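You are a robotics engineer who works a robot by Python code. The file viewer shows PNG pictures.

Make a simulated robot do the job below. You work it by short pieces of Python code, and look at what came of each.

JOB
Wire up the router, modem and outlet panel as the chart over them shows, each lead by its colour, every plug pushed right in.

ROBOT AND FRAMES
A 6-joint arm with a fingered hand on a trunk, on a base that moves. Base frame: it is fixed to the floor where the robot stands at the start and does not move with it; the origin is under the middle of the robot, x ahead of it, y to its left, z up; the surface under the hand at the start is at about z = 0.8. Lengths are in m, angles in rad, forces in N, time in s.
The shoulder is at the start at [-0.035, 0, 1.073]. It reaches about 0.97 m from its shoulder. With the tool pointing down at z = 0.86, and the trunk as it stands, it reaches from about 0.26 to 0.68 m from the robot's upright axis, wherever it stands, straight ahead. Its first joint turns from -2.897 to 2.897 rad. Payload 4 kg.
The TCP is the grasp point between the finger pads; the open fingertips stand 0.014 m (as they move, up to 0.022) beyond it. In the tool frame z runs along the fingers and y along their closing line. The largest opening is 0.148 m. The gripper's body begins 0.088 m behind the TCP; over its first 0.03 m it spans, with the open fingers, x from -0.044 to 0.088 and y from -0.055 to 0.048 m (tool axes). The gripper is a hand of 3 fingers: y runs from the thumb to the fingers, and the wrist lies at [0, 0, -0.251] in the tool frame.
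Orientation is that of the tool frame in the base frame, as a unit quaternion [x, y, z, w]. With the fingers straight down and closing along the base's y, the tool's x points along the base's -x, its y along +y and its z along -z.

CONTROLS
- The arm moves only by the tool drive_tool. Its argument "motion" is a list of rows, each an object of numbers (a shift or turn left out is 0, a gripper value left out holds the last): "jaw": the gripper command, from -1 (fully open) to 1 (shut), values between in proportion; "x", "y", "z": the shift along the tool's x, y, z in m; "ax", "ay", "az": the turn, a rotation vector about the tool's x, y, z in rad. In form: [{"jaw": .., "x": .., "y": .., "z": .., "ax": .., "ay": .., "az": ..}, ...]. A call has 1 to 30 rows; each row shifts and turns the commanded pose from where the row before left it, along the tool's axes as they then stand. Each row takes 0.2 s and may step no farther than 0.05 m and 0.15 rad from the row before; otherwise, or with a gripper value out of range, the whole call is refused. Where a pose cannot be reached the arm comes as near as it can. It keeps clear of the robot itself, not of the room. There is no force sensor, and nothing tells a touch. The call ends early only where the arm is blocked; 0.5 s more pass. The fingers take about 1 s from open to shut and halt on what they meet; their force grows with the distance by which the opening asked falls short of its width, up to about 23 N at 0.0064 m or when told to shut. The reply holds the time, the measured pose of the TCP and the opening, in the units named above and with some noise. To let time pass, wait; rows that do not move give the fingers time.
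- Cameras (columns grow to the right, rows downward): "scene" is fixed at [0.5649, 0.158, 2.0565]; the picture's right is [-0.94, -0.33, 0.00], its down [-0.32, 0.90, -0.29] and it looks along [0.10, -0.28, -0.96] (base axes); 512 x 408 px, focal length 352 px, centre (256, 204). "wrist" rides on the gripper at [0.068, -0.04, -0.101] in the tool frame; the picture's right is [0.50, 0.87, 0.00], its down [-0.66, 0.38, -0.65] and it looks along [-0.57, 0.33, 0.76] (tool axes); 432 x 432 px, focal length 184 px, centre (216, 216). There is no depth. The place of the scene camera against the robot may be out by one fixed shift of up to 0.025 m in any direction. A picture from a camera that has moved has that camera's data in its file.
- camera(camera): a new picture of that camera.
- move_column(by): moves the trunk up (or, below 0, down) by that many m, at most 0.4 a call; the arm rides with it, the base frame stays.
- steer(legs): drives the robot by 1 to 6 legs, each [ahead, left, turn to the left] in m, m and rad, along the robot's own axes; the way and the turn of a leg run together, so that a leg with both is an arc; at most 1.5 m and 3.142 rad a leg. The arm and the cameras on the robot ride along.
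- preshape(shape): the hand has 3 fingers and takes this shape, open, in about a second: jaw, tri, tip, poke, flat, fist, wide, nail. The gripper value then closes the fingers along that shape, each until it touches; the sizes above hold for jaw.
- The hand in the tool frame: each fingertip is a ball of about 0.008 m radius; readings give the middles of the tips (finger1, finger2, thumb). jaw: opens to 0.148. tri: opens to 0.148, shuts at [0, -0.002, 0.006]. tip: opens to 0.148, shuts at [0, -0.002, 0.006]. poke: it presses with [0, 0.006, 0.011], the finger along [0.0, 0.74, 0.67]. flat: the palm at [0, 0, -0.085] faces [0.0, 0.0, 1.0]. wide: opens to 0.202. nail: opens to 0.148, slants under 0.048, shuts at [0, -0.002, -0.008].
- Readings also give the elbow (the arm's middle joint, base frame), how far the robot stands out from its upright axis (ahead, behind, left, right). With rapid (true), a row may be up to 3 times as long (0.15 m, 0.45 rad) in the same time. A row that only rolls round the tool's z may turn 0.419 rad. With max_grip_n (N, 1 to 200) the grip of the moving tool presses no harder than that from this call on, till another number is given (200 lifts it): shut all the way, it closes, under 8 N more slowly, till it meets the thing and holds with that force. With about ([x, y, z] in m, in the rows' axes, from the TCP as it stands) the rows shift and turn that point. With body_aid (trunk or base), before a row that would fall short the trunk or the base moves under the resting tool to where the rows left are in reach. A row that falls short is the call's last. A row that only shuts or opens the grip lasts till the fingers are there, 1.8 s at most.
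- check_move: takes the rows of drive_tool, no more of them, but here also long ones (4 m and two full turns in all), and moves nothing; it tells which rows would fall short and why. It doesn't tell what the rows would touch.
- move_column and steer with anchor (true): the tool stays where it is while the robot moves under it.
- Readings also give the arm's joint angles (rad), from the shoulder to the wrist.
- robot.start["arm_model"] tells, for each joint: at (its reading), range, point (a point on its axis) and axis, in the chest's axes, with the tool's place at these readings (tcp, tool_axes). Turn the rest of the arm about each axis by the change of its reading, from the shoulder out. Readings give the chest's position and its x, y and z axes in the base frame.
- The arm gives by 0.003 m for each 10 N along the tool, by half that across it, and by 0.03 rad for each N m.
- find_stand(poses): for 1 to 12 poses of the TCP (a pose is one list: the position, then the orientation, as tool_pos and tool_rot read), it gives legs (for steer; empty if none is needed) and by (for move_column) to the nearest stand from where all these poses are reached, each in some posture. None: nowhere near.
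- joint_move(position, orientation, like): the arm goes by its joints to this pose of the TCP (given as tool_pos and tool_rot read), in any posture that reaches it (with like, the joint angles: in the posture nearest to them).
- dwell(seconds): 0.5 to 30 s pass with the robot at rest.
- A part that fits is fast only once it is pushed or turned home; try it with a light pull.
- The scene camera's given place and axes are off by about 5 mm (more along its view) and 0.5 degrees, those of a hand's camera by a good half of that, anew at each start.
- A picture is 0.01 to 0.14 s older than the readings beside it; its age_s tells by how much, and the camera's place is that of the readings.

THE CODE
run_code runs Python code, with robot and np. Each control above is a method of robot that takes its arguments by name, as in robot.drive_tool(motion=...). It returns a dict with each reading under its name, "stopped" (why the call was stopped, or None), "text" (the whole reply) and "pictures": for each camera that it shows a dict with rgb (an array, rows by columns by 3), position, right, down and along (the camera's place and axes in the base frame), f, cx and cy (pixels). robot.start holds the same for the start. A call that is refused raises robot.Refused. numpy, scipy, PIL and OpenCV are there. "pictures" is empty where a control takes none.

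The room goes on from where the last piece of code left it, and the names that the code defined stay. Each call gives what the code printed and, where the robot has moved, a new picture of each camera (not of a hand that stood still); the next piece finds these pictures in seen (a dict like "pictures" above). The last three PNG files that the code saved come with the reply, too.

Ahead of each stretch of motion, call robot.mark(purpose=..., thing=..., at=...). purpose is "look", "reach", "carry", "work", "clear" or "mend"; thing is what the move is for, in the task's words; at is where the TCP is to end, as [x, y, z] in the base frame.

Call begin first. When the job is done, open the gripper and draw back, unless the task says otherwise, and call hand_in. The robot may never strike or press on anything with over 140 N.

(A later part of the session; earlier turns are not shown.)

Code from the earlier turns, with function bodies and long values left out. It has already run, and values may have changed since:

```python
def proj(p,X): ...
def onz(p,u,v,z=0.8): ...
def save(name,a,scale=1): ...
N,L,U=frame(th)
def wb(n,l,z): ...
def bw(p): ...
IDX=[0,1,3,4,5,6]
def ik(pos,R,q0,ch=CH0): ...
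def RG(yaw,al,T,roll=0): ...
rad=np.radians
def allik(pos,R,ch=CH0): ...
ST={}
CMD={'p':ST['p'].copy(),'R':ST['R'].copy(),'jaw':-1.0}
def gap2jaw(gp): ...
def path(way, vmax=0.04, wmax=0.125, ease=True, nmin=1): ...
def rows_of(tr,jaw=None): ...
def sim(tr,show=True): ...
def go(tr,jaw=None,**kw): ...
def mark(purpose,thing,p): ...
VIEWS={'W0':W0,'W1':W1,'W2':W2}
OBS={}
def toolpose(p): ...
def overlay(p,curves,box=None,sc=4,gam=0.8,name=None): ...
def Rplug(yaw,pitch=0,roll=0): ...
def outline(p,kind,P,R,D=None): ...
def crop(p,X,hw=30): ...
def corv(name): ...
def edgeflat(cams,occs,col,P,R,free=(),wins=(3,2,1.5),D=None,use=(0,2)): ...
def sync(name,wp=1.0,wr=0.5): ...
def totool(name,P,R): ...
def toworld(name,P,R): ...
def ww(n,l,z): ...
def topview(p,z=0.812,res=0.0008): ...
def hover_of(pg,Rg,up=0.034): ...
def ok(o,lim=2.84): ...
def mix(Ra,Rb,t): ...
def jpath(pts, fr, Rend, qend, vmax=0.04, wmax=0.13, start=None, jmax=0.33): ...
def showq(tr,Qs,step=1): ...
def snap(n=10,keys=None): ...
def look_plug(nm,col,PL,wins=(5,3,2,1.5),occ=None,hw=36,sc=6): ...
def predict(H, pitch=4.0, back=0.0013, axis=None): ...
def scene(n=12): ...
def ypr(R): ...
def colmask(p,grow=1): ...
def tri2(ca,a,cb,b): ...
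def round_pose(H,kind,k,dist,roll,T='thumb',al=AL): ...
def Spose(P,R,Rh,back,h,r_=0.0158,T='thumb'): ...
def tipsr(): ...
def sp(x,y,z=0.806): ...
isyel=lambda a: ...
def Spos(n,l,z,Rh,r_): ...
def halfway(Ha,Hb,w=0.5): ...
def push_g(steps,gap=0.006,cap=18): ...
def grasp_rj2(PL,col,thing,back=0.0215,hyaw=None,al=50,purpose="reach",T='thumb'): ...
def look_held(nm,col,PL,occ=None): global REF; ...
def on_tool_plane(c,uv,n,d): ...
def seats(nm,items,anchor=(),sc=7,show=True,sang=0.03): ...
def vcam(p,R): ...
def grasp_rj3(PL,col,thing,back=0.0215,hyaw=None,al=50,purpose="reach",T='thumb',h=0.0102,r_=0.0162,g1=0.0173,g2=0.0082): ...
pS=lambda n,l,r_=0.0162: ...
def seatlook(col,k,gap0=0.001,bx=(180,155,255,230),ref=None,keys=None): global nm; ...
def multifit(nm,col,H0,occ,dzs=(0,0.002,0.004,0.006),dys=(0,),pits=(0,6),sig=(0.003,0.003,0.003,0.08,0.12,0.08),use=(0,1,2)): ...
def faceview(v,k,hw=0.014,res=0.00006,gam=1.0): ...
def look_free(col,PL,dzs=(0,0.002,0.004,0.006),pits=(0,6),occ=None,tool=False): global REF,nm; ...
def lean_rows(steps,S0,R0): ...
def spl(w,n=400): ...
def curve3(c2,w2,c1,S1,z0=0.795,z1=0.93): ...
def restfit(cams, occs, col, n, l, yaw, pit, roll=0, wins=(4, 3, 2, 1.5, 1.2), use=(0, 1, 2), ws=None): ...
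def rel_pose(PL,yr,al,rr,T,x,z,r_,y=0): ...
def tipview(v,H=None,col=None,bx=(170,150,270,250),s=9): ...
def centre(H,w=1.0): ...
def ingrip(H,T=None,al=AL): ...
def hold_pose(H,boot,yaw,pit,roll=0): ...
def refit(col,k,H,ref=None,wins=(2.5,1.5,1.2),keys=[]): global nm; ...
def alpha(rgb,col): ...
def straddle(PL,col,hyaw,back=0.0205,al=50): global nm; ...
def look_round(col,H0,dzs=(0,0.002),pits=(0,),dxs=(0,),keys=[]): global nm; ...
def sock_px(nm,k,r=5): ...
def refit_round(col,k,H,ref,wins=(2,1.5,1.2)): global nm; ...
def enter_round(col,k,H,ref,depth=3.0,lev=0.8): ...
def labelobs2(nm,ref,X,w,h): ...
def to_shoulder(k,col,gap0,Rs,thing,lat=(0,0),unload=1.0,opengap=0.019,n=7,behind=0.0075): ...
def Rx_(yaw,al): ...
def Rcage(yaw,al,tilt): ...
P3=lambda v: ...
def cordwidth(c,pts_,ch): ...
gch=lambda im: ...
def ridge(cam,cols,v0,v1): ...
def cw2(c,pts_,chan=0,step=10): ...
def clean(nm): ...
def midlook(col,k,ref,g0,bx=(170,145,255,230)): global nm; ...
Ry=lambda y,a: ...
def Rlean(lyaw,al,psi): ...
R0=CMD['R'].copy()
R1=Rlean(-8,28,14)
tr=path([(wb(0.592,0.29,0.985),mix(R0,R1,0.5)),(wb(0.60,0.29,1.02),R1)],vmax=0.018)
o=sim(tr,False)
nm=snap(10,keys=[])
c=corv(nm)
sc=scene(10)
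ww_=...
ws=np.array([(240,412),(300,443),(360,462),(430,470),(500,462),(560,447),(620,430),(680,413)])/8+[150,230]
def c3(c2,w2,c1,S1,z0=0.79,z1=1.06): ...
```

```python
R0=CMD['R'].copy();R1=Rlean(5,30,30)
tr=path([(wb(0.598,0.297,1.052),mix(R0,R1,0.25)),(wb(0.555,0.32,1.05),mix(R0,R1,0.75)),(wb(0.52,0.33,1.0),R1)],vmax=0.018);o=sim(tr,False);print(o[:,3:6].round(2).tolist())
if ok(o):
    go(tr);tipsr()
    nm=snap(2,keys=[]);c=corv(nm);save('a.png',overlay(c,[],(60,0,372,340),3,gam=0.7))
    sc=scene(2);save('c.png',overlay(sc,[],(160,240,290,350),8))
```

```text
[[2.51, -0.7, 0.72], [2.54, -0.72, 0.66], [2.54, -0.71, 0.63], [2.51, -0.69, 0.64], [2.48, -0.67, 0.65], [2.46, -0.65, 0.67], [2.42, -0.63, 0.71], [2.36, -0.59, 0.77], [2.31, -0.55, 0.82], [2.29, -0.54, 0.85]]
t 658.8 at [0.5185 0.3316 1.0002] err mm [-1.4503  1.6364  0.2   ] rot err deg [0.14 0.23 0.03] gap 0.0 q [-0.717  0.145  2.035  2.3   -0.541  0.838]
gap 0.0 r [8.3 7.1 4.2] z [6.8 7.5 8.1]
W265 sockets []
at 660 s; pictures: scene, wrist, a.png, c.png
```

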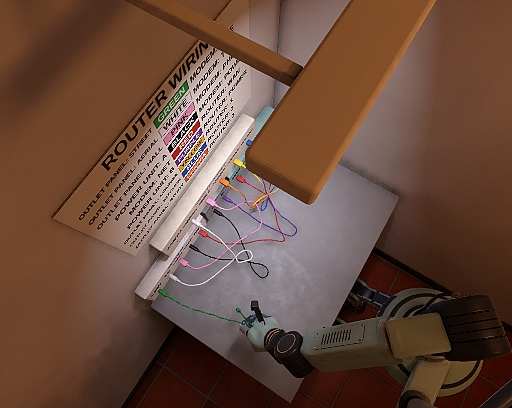

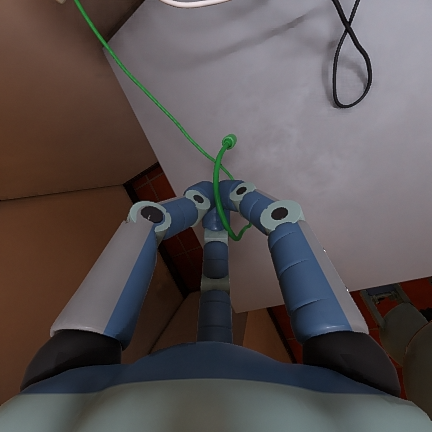

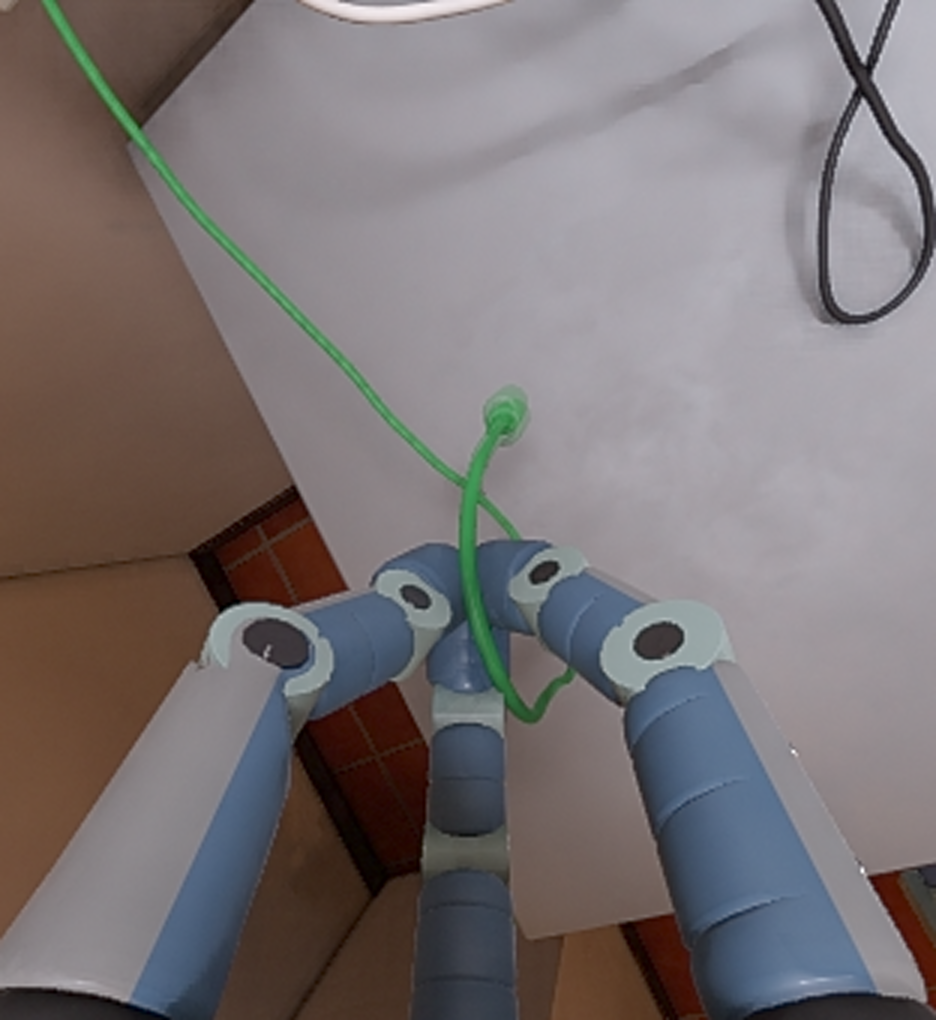

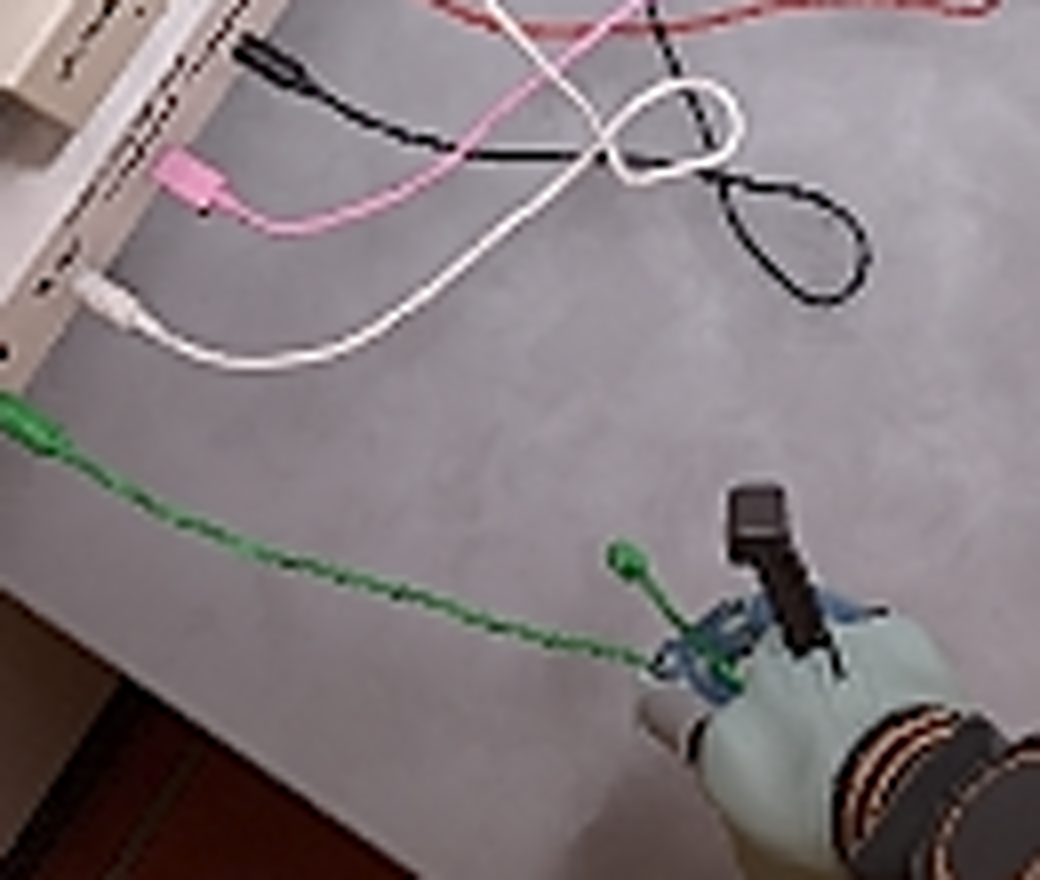

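```python
R0=CMD['R'].copy();pe=wb(0.485,0.295,0.825);Re=Rlean(-2,14,25)
mark("mend","green lead's fallen plug, laid on the open table",pe)
tr=path([(wb(0.53,0.31,0.92),mix(R0,Re,0.4)),(wb(0.51,0.30,0.865),mix(R0,Re,0.8)),(pe,Re)],vmax=0.02);o=sim(tr,False);print(o[:,3:6].round(2).tolist())
if ok(o):
    go(tr);tipsr()
    nm=snap(4,keys=[]);c=corv(nm);save('a.png',overlay(c,[],(30,0,402,360),3,gam=0.7))
    sc=scene(4);save('c.png',overlay(sc,[],(160,250,300,370),8))
```

```text
[[2.3, -0.52, 0.84], [2.31, -0.49, 0.83], [2.32, -0.47, 0.82], [2.33, -0.45, 0.81], [2.35, -0.43, 0.79], [2.39, -0.42, 0.77], [2.41, -0.4, 0.77], [2.43, -0.39, 0.77], [2.41, -0.37, 0.8], [2.39, -0.35, 0.83], [2.38, -0.34, 0.84]]
t 662.2 at [0.4838 0.2962 0.8264] err mm [-1.2122  1.1809  1.4   ] rot err deg [-0.25  0.17 -0.12] gap 0.0 q [-0.599  0.454  2.086  2.388 -0.353  0.848]
gap 0.0 r [8.3 7.1 4.2] z [6.8 7.5 8.1]
W266 sockets []
at 667 s; pictures: scene, wrist, a.png, c.png
```

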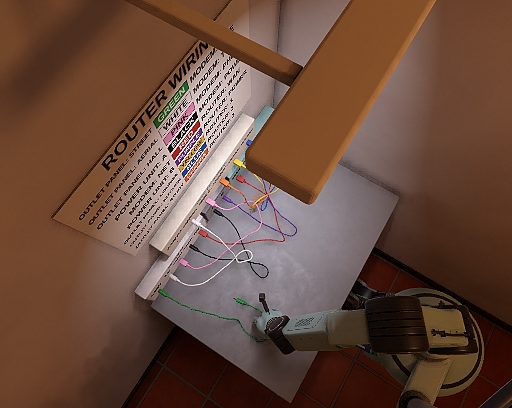

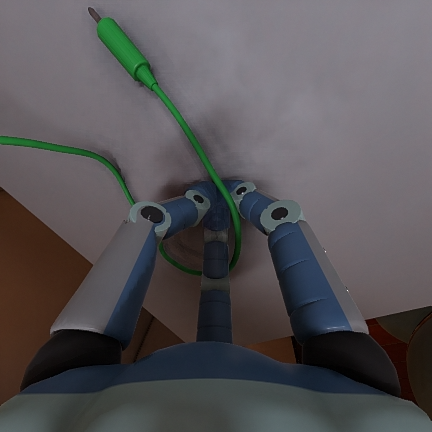

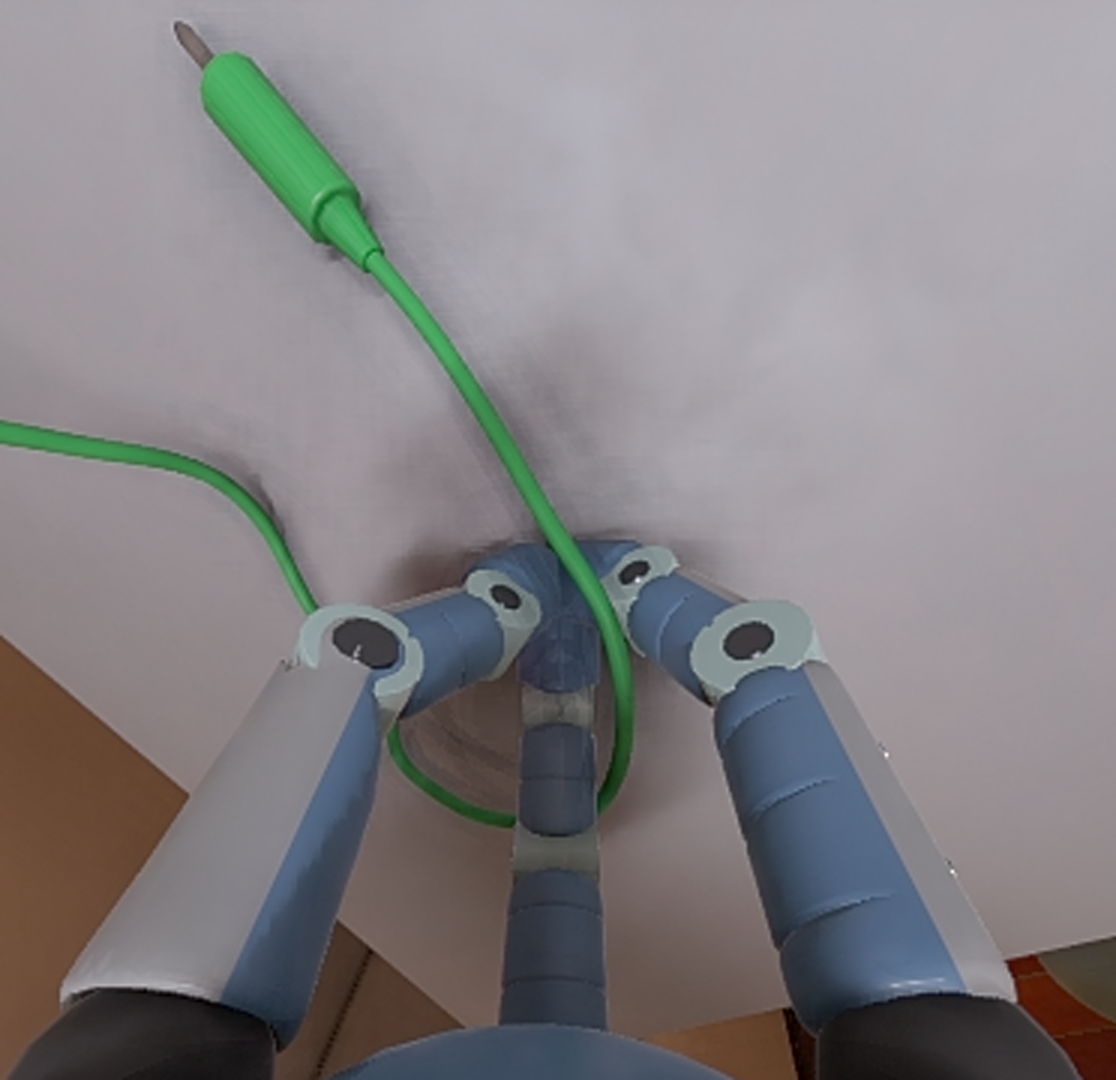

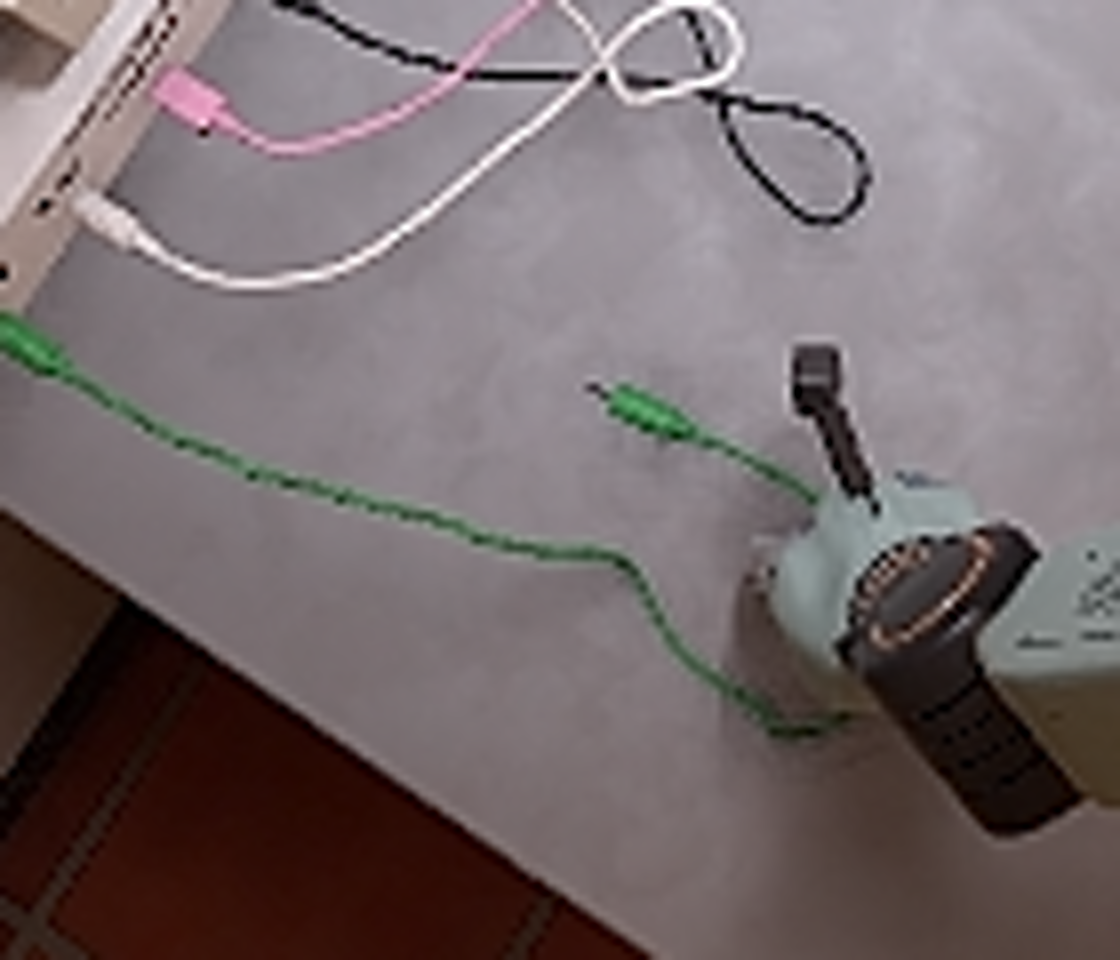

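```python
p0,R0=CMD['p'].copy(),CMD['R'].copy()
mark("clear","green lead's cord",p0+ww(8,0,35))
go([(p0,R0),(p0+ww(0,2,14),R0),(p0+ww(8,2,35),R0)],jaw=[gap2jaw(0.06),None,None],max_grip_n=200);tipsr()
nm=snap(8,keys=[]);c=corv(nm);sc=scene(10);save('b.png',topview(sc));sync(nm,0.6)
```

```text
t 669.2 at [0.4914 0.2982 0.86  ] err mm [-1.562  1.172  0.   ] rot err deg [-0.25  0.17 -0.12] gap 0.0602 q [-0.597  0.387  2.056  2.536 -0.424  0.688]
gap 0.0602 r [38.3 37.6 38.1] z [5.7 6.  6.1]
W267 sockets []
sync mm [-0.6849 -0.9546  0.2707] deg [-0.19  0.13 -0.09]
at 669 s; pictures: scene, wrist, b.png
```

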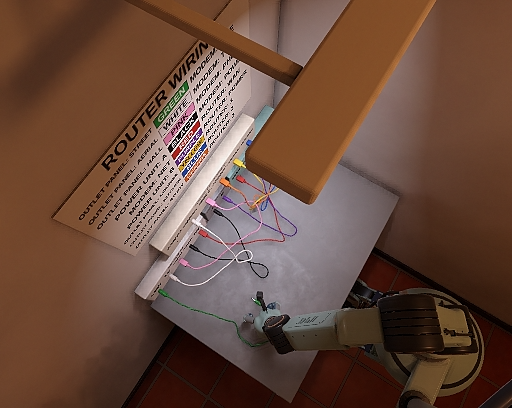

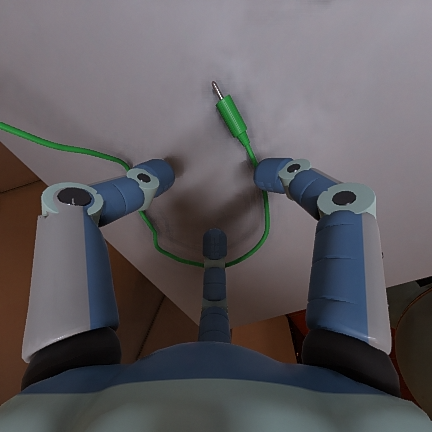

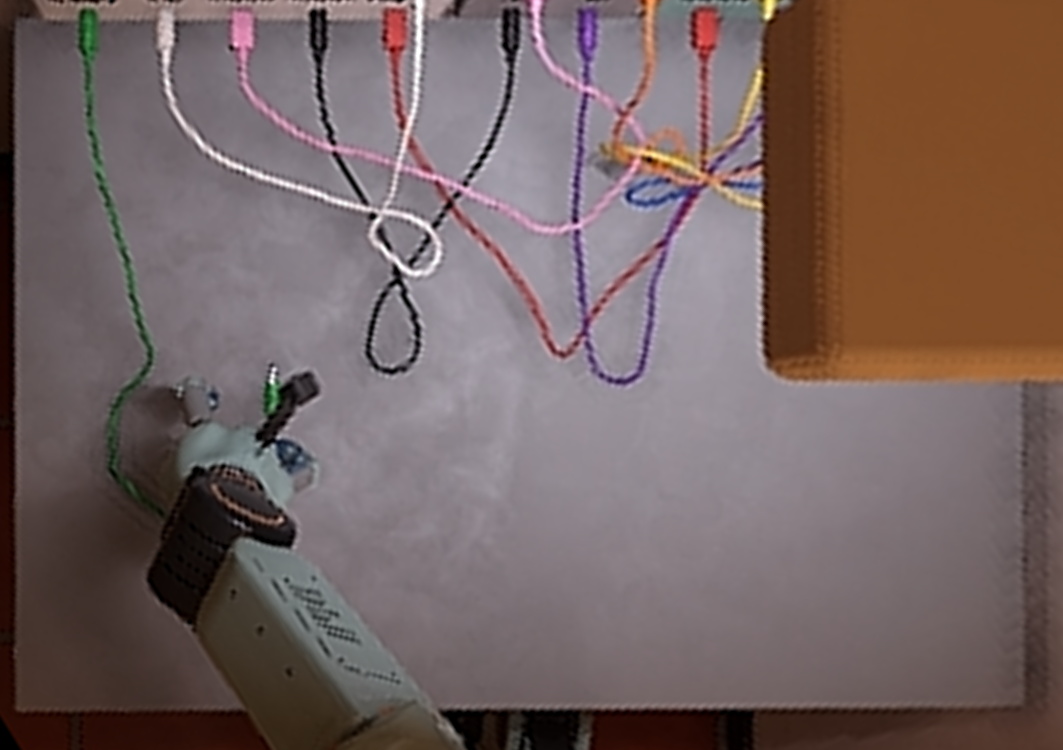

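```python
f=bw(onz(c,222.5,98.5,0.8064));b=bw(onz(c,240,133,0.8064));yaw=np.arctan2(f[1]-b[1],f[0]-b[0]);print(f,b,np.degrees(yaw))
PL=(wb(f[0],f[1],0.8064),Rplug(yaw))
PL=look_plug(nm,'green',PL,wins=(5,3,2,1.5),occ=colmask(c,1))
edgeflat([c],[colmask(c,1)],'green',*PL,free=('z',),use=(0,1,2),wins=(1.5,1.2))
hy=float(ypr(PL[1])[0]);Rh=RG(rad(hy),rad(50),'thumb');pg=Spose(*PL,Rh,0.024,0.0125);ph=hover_of(pg,Rh,0.024)
print(bw(ph),[q[IDX].round(2) for q in allik(ph,Rh,ST['ch'])],[q[IDX].round(2) for q in allik(Spose(*PL,Rh,0.024,0.0077),Rh,ST['ch'])])
```

```text
[0.5474 0.2606 0.8064] [0.5193 0.2619 0.8064] -2.5966937142261113
green front [0.5466 0.2612 0.8064] yaw -0.9 table 0.8 {} rms px 0.17 [132]
green front [0.5465 0.2611 0.8079] yaw -1.0 table 0.8015 {} rms px 0.17 [178]
[0.5143 0.2502 0.8463] [array([-0.63,  0.51,  2.42, -2.39,  0.88, -0.16]), array([-0.63,  0.51,  2.42,  0.75, -0.88,  2.98])] [array([-0.64,  0.61,  2.36, -2.41,  0.91, -0.13])]
at 669 s; pictures: a.png
```

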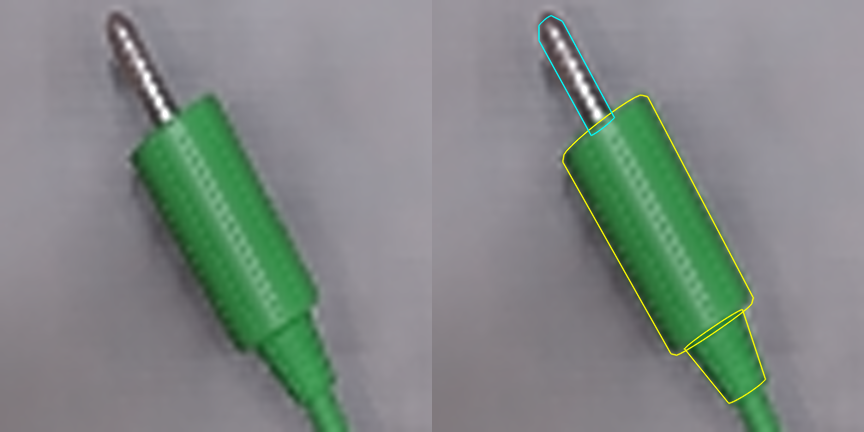

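```python
for al in (50,48,46):
    row=[]
    for dy in (-8,-4,0,4,8):
        Rh=RG(rad(hy+dy),rad(al),'thumb');q,e=ik(Spose(*PL,Rh,0.024,0.0077),Rh,[-0.64,0.61,0,2.36,0.8,-0.9,2.8],ST['ch']);row.append((dy,q[4:].round(2).tolist(),round(e*1000,1)))
    print(al,row)
print(ST['r']['text'][-420:])
```

```text
50 [(-8, [0.95, -0.9, 2.97], np.float64(0.0)), (-4, [0.84, -0.9, 2.99], np.float64(0.0)), (0, [0.74, -0.9, 3.0], np.float64(0.8)), (4, [0.64, -0.9, 3.0], np.float64(2.7)), (8, [0.54, -0.89, 3.0], np.float64(4.2))]
48 [(-8, [0.96, -0.85, 2.94], np.float64(0.0)), (-4, [0.85, -0.85, 2.96], np.float64(0.0)), (0, [0.74, -0.85, 2.98], np.float64(0.0)), (4, [0.63, -0.85, 3.0], np.float64(0.0)), (8, [0.53, -0.84, 3.0], np.float64(1.5))]
46 [(-8, [0.98, -0.8, 2.9], np.float64(0.0)), (-4, [0.87, -0.8, 2.93], np.float64(0.0)), (0, [0.76, -0.79, 2.95], np.float64(0.0)), (4, [0.65, -0.79, 2.97], np.float64(0.0)), (8, [0.53, -0.79, 2.99], np.float64(0.0))]
]]
joint angles: [-0.597, 0.387, 0.0, 2.056, 2.536, -0.424, 0.688]
elbow: [0.2979, 0.0965, 1.3734]
joints allow a turn about the tool's z of: [2.269, -3.665]
trunk travel left (down, up): [-0.225, 0.092]
robot x, y, heading: [0.1123, 0.0327, -0.221]
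stands out: [0.45, 0.302, 0.361, 0.26]
chest position: [0.0508, 0.0493, 1.0777]
chest axes: [[0.9614, -0.2175, -0.1686], [0.2206, 0.9754, 0.0], [0.1645, -0.0372, 0.9857]]
at 669 s; pictures: none, as the robot has not moved
```

```python
ALG=47;hy=-1.5
Rh=RG(rad(hy),rad(ALG),'thumb');pg=Spose(*PL,Rh,0.024,0.0125);ph=hover_of(pg,Rh,0.024)
qe,e=ik(ph,Rh,[-0.64,0.55,0,2.36,0.8,-0.9,2.8],ST['ch']);print(qe[IDX])
tr,Qs=jpath([(CMD['p']+ph)/2+U*0.018,ph],[0.6,1.0],Rh,qe)
showq(tr,Qs);o=sim(tr,False)
r=robot.check_move(motion=rows_of(tr+[(Spose(*PL,Rh,0.024,0.0070),Rh)],None));print(r['text'])
if ok(o) and 'every row' in r['text']:
    mark("reach","green lead's other plug",pg)
    go(tr,jaw=gap2jaw(0.028),max_grip_n=200)
    nm=snap(12,keys=[]);PL=look_plug(nm,'green',PL,wins=(4,3,2,1.5));sync(nm,0.8);print(bw(PL[0]),ypr(PL[1]))
```

```text
[-0.6243  0.4816  2.4     0.7887 -0.7931  2.9276]
[-0.62  0.38  2.07  2.41 -0.45  0.85] [0.494 0.294 0.864] wrist [0.42 0.31 1.1 ] z [ 0.28 -0.05 -0.96]
[-0.66  0.38  2.09  2.17 -0.5   1.16] [0.496 0.29  0.868] wrist [0.41 0.32 1.1 ] z [ 0.35 -0.11 -0.93]
[-0.7   0.39  2.13  1.93 -0.55  1.46] [0.498 0.284 0.87 ] wrist [0.39 0.32 1.09] z [ 0.44 -0.15 -0.89]
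[-0.72  0.39  2.19  1.69 -0.6   1.77] [0.501 0.279 0.871] wrist [0.37 0.32 1.08] z [ 0.52 -0.17 -0.83]
[-0.73  0.4   2.25  1.45 -0.65  2.08] [0.504 0.272 0.871] wrist [0.35 0.31 1.07] z [ 0.6  -0.16 -0.78]
[-0.71  0.42  2.31  1.21 -0.7   2.38] [0.508 0.265 0.866] wrist [0.34 0.3  1.05] z [ 0.67 -0.12 -0.73]
[-0.67  0.45  2.36  0.99 -0.75  2.67] [0.512 0.257 0.857] wrist [0.33 0.28 1.03] z [ 0.71 -0.07 -0.7 ]
[-0.64  0.47  2.39  0.85 -0.78  2.86] [0.514 0.252 0.849] wrist [0.33 0.26 1.02] z [ 0.73 -0.04 -0.69]
[-0.62  0.48  2.4   0.79 -0.79  2.93] [0.515 0.25  0.846] wrist [0.33 0.25 1.02] z [ 0.73 -0.02 -0.68]
every row is in reach
fingertips at the last pose, as now bent (base frame): [[0.553, 0.11, 0.799], [0.569, 0.174, 0.799], [0.598, 0.132, 0.84]]
t 671.5 at [0.5148 0.2526 0.8473] err mm [-0.457   2.7276  1.0667] rot err deg [ 0.17 -0.3   0.02] gap 0.0289 q [-0.632  0.483  2.395  0.796 -0.794  2.927]
W268 sockets []
green front [0.5467 0.2627 0.8064] yaw 0.2 table 0.8 {} rms px 0.22 [80]
sync mm [-0.7825  1.8058  1.3769] deg [ 0.21 -0.25 -0.01]
[0.5467 0.2627 0.8064] [0.2 0.  0. ]
at 671 s; pictures: scene, wrist, a.png
```

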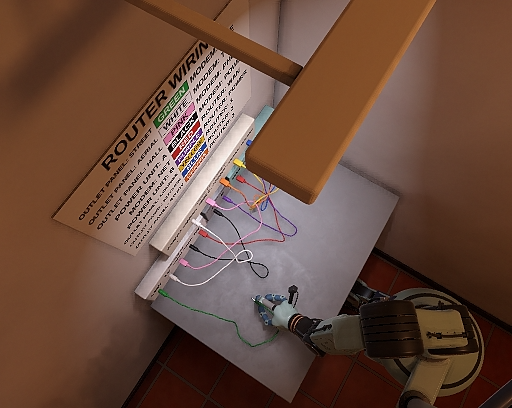

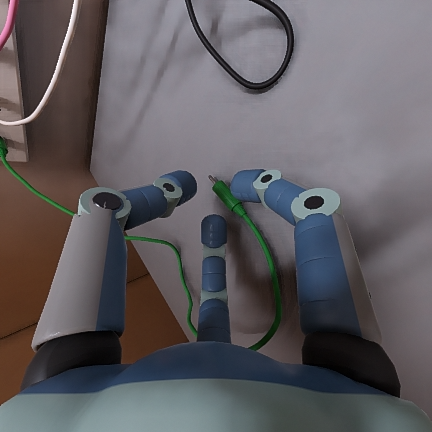

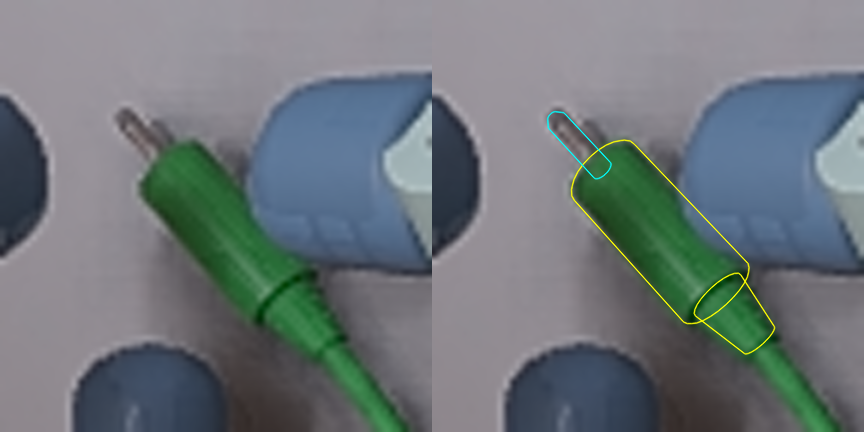

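```python
hy=-0.6
K=straddle(PL,'green',hy,back=0.024,al=ALG);c=corv(nm);occ=colmask(c,1)
P,R,D=edgeflat([c],[occ],'green',*K,use=(0,1,2),wins=(2.5,1.5,1.2))
Pz,Rz,D=edgeflat([c],[occ],'green',P,R,free=('z',),use=(0,1,2),wins=(1.5,1.2))
ingrip(totool(nm,P,R));ingrip(totool(nm,Pz,Rz))
box=crop(c,P-R[:,0]*0.012,36);save('a.png',np.hstack([overlay(c,outline(c,'co',P,R),box,9,gam=0.6),overlay(c,outline(c,'co',Pz,Rz),box,9,gam=0.6)]))
print(bw(VIEWS[nm]['meas'][0]),bw(toolpose(c['raw'])[0]))
```

```text
t 672.3 at [0.5231 0.2626 0.8201] err mm [-0.303   1.1951 -2.1333] rot err deg [-0.1   0.28  0.02] gap 0.0289 q [-0.627  0.569  2.342  0.759 -0.806  2.951]
W269 sockets []
green front [0.5464 0.2616 0.8064] yaw -0.3 table 0.8 {} rms px 0.24 [124]
sync mm [-0.0219  0.4723 -2.2295] deg [-0.08  0.32  0.04]
plug vs hand: yaw,pitch up,roll [0.2 3.3 0.1]  tips [[-25.4, -18.5, 0.9], [-25.1, 19.2, 1.9], [-2.9, 0.6, 26.1]]
green front [0.5464 0.2614 0.8064] yaw -0.8 table 0.8 {} rms px 0.23 [153]
green front [0.5468 0.2619 0.8056] yaw -0.9 table 0.7992 {} rms px 0.22 [152]
plug vs hand: yaw,pitch up,roll [-0.3  3.3  0.1]  tips [[-25.1, -18.6, 0.9], [-25.2, 19.1, 1.9], [-2.8, 0.8, 26.1]]
plug vs hand: yaw,pitch up,roll [-0.3  3.3  0.1]  tips [[-25.6, -19.1, 1.8], [-25.7, 18.6, 2.7], [-3.3, 0.3, 26.9]]
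[0.5231 0.2626 0.8201] [0.5234 0.2619 0.82  ]
at 672 s; pictures: scene, wrist, a.png
```

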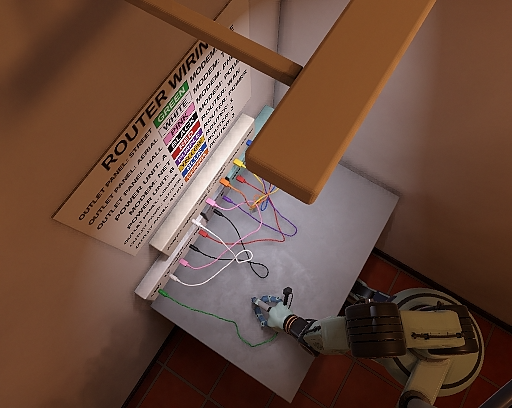

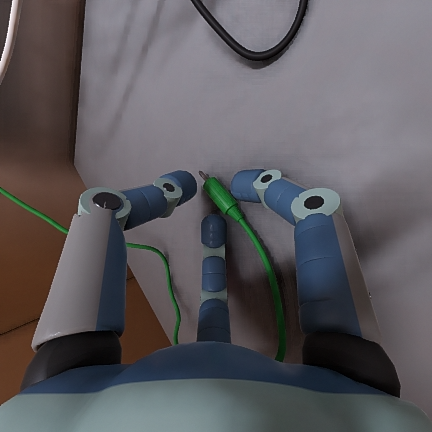

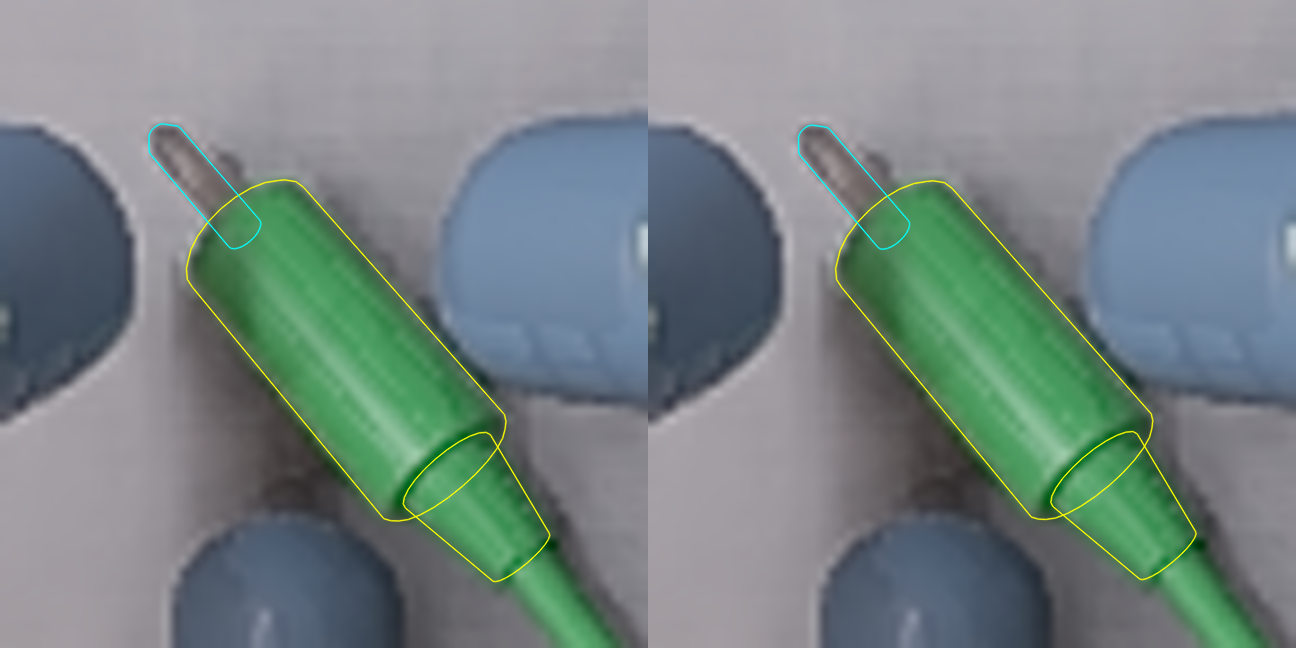

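```python
PL=(0.5*(P+Pz),R);Rh=RG(rad(-0.7),rad(ALG),'thumb')
p1=Spose(*PL,Rh,0.024,0.0102);p2=Spose(*PL,Rh,0.024,0.0066);print(bw(p1-CMD['p'])*1000,bw(p2))
mark("reach","green lead's other plug",p2)
go([(p1,Rh),(p1,Rh),(p2,Rh)],jaw=[None,gap2jaw(0.0138),None],max_grip_n=2);tipsr()
go([(p2,Rh),(p2+U*0.0003,Rh)],jaw=gap2jaw(0.0100));tipsr()
Hf,Hc=look_round('green',lambda n:totool(n,*PL))
```

```text
[ 0.3793  0.101  -0.0705] [0.5237 0.262  0.8163]
t 674.1 at [0.524  0.2625 0.8173] err mm [0.2839 0.5302 0.9667] rot err deg [ 0.21 -0.16  0.13] gap 0.0156 q [-0.625  0.579  2.344  0.742 -0.824  2.972]
gap 0.0156 r [13.1 14.5 14.2] z [4.4 5.2 4.6]
t 679.5 at [0.5241 0.2625 0.817 ] err mm [0.3813 0.5526 0.3667] rot err deg [ 0.06 -0.1   0.24] gap 0.0146 q [-0.625  0.581  2.344  0.74  -0.824  2.972]
gap 0.0146 r [13.1 15.5 12.8] z [4.4 4.5 4.6]
W270 sockets []
scores [np.float64(67.5), np.float64(67.5)]
plug vs hand: yaw,pitch up,roll [-2.4  3.7 -0.1]  tips [[-23.2, -13.4, 6.5], [-25.4, 12.0, 5.4], [-10.8, -0.9, 19.8]]
centre shift [-0.58 -0.72  1.1 ]
plug vs hand: yaw,pitch up,roll [-2.4  3.7 -0.1]  tips [[-22.7, -12.7, 5.4], [-24.8, 12.7, 4.2], [-10.3, -0.2, 18.7]]
W270 [0.5476 0.2631 0.8051] [0.5469 0.2625 0.8062] [-3.   0.8 -0. ] [[11.8, 5.7, 4.4], [-13.6, 7.4, 4.5], [-0.2, -12.8, 4.6]]
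at 680 s; pictures: scene, wrist, a.png
```

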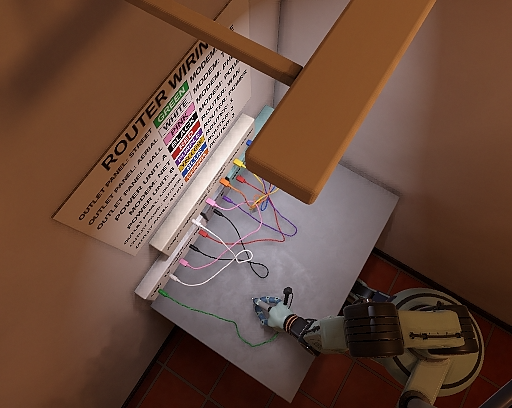

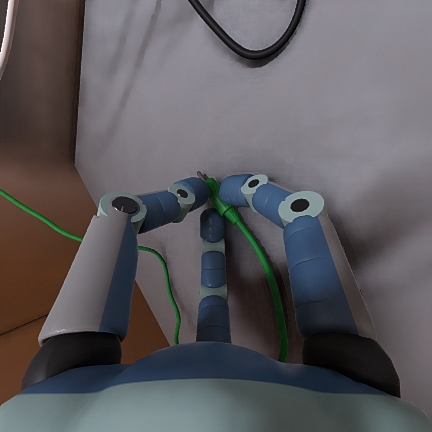

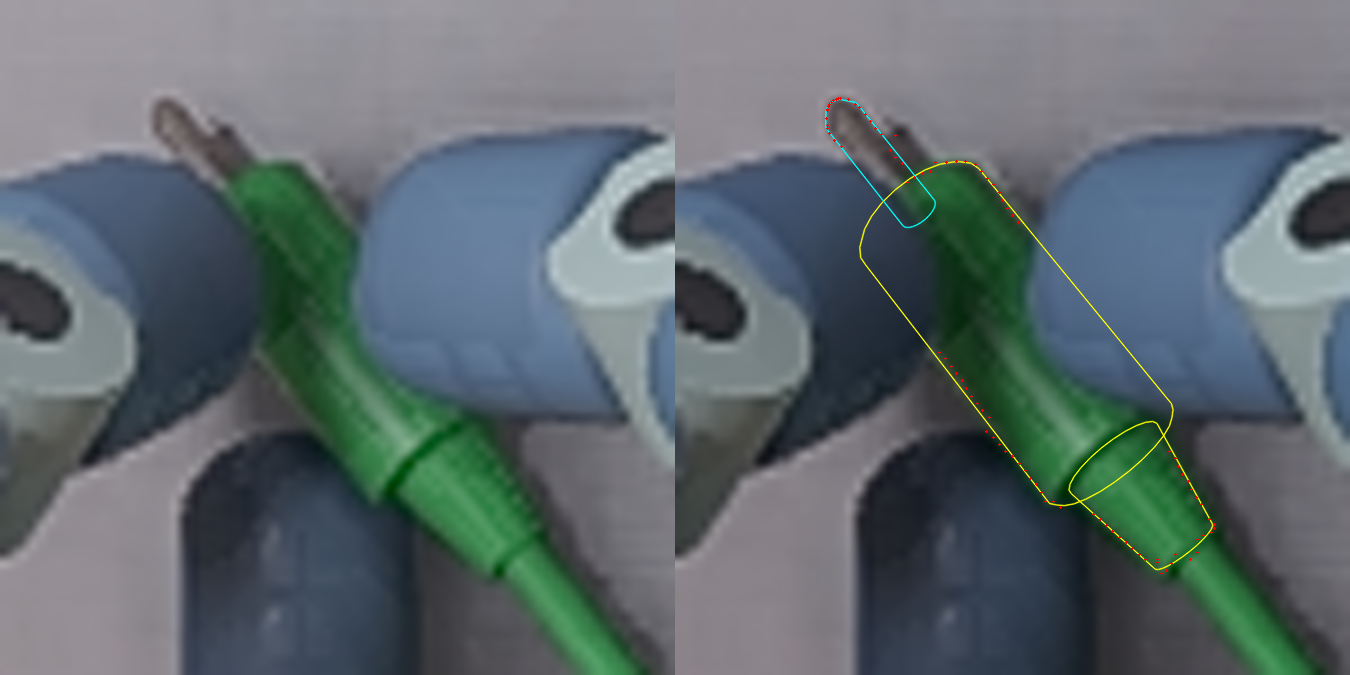

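```python
p0,R0=CMD['p'].copy(),CMD['R'].copy();p1=p0-U*0.0026
mark("mend","green lead's other plug",p1)
go([(p0,R0),(p1,R0)],jaw=[gap2jaw(0.0142),None],max_grip_n=2);tipsr()
go([(p1,R0),(p1+U*0.0003,R0)],jaw=gap2jaw(0.0100));tipsr()
PL=toworld(nm,*Hc)
Hf,Hc=look_round('green',lambda n:totool(n,*PL))
print([bw(ST['p']+ST['R']@t).round(4).tolist() for t in ST['tips']])
```

```text
t 680.4 at [0.5238 0.2624 0.8166] err mm [0.1112 0.3881 2.5667] rot err deg [ 0.21 -0.16  0.13] gap 0.013 q [-0.625  0.585  2.344  0.738 -0.827  2.976]
gap 0.013 r [14.7 14.8 15.2] z [6.8 6.6 6.3]
t 681.0 at [0.5233 0.2616 0.8163] err mm [-0.4371 -0.353   1.9667] rot err deg [ 0.09 -0.06  0.18] gap 0.0122 q [-0.623  0.586  2.342  0.738 -0.826  2.976]
gap 0.0122 r [14.3 13.9 12.4] z [4.5 5.6 4.7]
W271 sockets []
scores [np.float64(71.4), np.float64(70.7)]
plug vs hand: yaw,pitch up,roll [-2.5  3.7 -0. ]  tips [[-23.2, -14.7, 5.2], [-23.5, 12.0, 4.6], [-11.8, -1.3, 17.3]]
centre shift [-1.11 -1.37  2.07]
plug vs hand: yaw,pitch up,roll [-2.5  3.7 -0. ]  tips [[-22.1, -13.4, 3.1], [-22.4, 13.4, 2.5], [-10.7, 0.1, 15.3]]
W271 [0.548  0.2624 0.8055] [0.5467 0.2611 0.8075] [-3.   0.8 -0. ] [[13.5, 4.6, 4.5], [-13.2, 4.5, 5.6], [0.5, -12.4, 4.7]]
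[[0.5233, 0.2481, 0.8098], [0.5245, 0.2748, 0.8092], [0.5352, 0.261, 0.8222]]
at 681 s; pictures: scene, wrist, a.png
```

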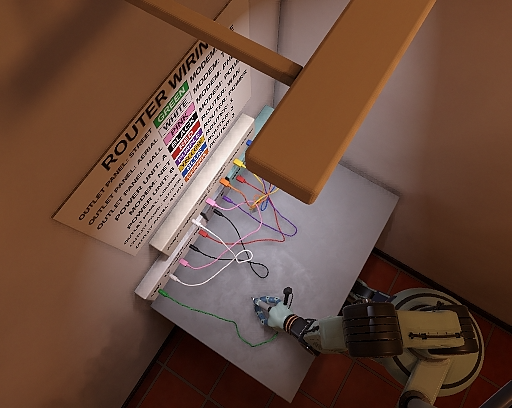

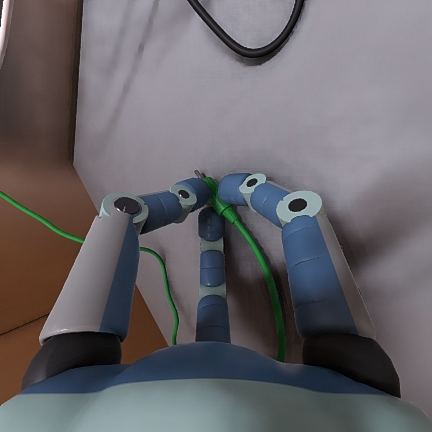

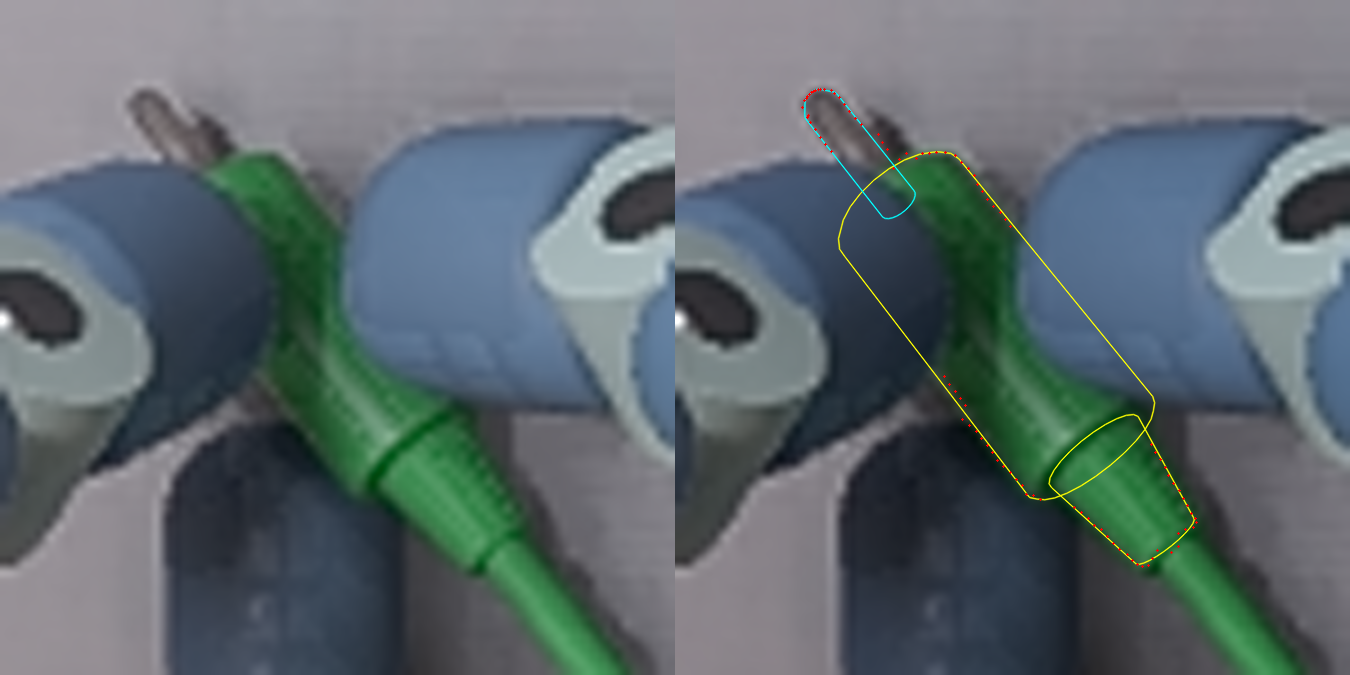

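```python
H=halfway(Hf,Hc);CMD['p']=CMD['p']+U*0.0003
pa,Ra=round_pose(predict(H,-3,0.001),'co','STREET',0.016,0,al=rad(44))
print(bw(pa),[q[IDX].round(2) for q in allik(pa,Ra,ST['ch'])])
p0,R0=CMD['p'].copy(),CMD['R'].copy()
tr=path([(p0+ww(4,0,20),mix(R0,Ra,0.1)),(wb(0.585,0.262,0.95),mix(R0,Ra,0.6)),(wb(0.68,0.255,1.052),Ra),(pa,Ra)],vmax=0.026)
tr=[(p0+U*0.004,R0)]+tr
o=sim(tr,False);print(o[:,3:6].round(2).tolist())
if ok(o):
    mark("carry","green lead's other plug to socket STREET",pa)
    go(tr);tipsr()
    Hf,Hc=look_round('green',H,dzs=(0,-0.002),pits=(0,5,10),keys=None)
    print([k for k in OBS if k[0]==nm])
```

```text
[0.7618 0.2498 1.0749] [array([-0.36,  0.38,  1.48, -0.6 ,  0.45, -2.41]), array([-0.36,  0.38,  1.48,  2.54, -0.45,  0.74])]
[[0.75, -0.82, 2.96], [0.76, -0.79, 2.93], [0.81, -0.72, 2.85], [0.86, -0.66, 2.76], [0.94, -0.59, 2.65], [1.03, -0.52, 2.51], [1.15, -0.47, 2.36], [1.29, -0.42, 2.19], [1.46, -0.39, 1.98], [1.66, -0.36, 1.75], [1.87, -0.36, 1.51], [2.06, -0.36, 1.3], [2.21, -0.38, 1.12], [2.33, -0.39, 0.98], [2.44, -0.42, 0.85], [2.51, -0.44, 0.77], [2.54, -0.45, 0.74]]
t 685.0 at [0.7617 0.2506 1.0754] err mm [-0.1128  0.741   0.5071] rot err deg [ 0.2  -0.13 -0.04] gap 0.0091 q [-0.358  0.382  1.48   2.534 -0.449  0.745]
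gap 0.0091 r [13.8 13.7 12.6] z [6.2 5.5 5.9]
W272 sockets ['STREET']
scores [np.float64(84.5), np.float64(83.6), np.float64(82.9), np.float64(82.8), np.float64(82.1), np.float64(82.1)]
plug vs hand: yaw,pitch up,roll [-2.6  8.9 -0. ]  tips [[-22.6, -13.0, 5.6], [-24.6, 10.7, 6.0], [-8.8, -0.6, 18.6]]
centre shift [-0.78 -1.16  1.87]
plug vs hand: yaw,pitch up,roll [-2.6  8.9 -0. ]  tips [[-21.8, -11.8, 3.8], [-23.8, 11.8, 4.1], [-8.1, 0.5, 16.7]]
W272 [0.7851 0.2512 1.0621] [0.7843 0.25   1.064 ] [ 0.4  2.4 -0.1] [[12.1, 6.6, 6.2], [-11.6, 7.2, 5.5], [0.3, -12.6, 5.9]]
[('W272', 'STREET')]
at 686 s; pictures: scene, wrist, a.png
```

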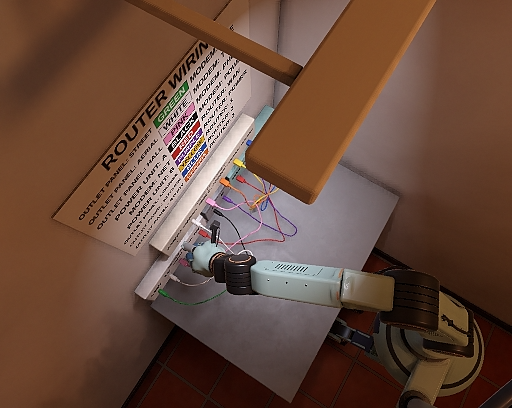

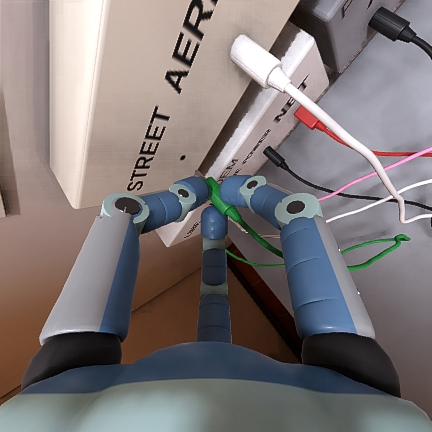

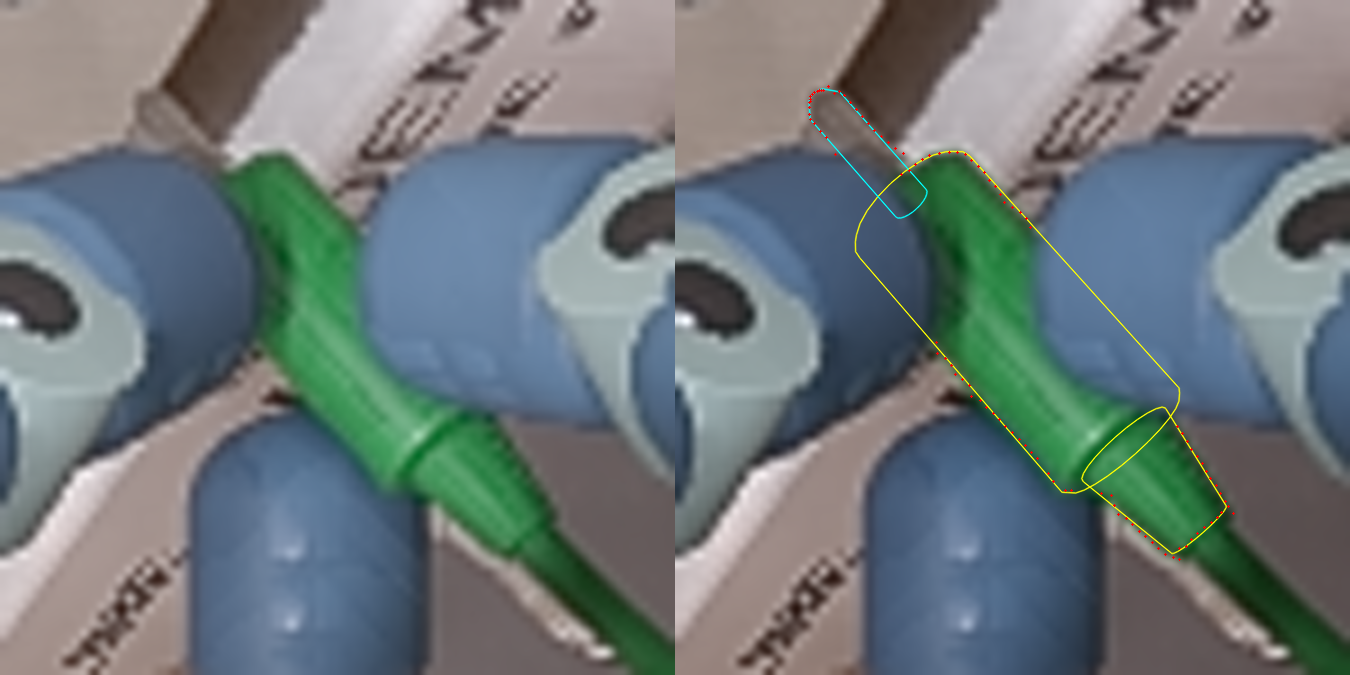

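```python
VST=nm
res=enter_round('green','STREET',halfway(Hf,Hc),VST)
Hn,HU=res
```

```text
sync mm [-0.195  -0.3051  0.3306] deg [ 0.19 -0.16 -0.04]
t 686.2 at [0.7732 0.2504 1.0776] err mm [ 1.1031  0.2781 -0.3646] rot err deg [-0.15 -0.05 -0.25] gap 0.0095 q [-0.349  0.417  1.395  2.639 -0.515  0.634]
W273 sockets ['STREET']
in hand: shift mm [-0.64  0.14  0.58] roll,pitchdown,yaw deg [-0.  -1.2  0.4] n 93 rms px 0.23
centre shift [-0.35 -0.55  0.89]
W273 tip-socket mm (in,left,up) [-7.32 -1.42  2.71] yaw,pitch up,roll deg [ 0.2  1.5 -0.4]
sync mm [-0.7605 -1.099   0.6515] deg [-0.16  0.03 -0.24]
t 687.5 at [0.782  0.2522 1.0762] err mm [0.4123 1.7575 0.3717] rot err deg [-0.14  0.21 -0.15] gap 0.0096 q [-0.346  0.445  1.351  2.658 -0.529  0.611]
gap 0.0096 r [14.6 13.5 12.6] z [6.  6.6 5.9]
W274 sockets []
in hand: shift mm [-1.56  0.09 -0.86] roll,pitchdown,yaw deg [-0.  -1.9 -1.5] n 88 rms px 0.24
centre shift [-0.2  -0.38  0.61]
W274 tip-socket mm (in,left,up) [-0.4  -1.24  1.66] yaw,pitch up,roll deg [-1.2  3.4 -0.5]
plug vs hand: yaw,pitch up,roll [-3.6 12.   0.2]  tips [[-20.5, -11.7, 2.6], [-21.2, 11.3, 2.6], [-4.8, 0.9, 15.7]]
at 688 s; pictures: scene, wrist, b.png, a.png
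```

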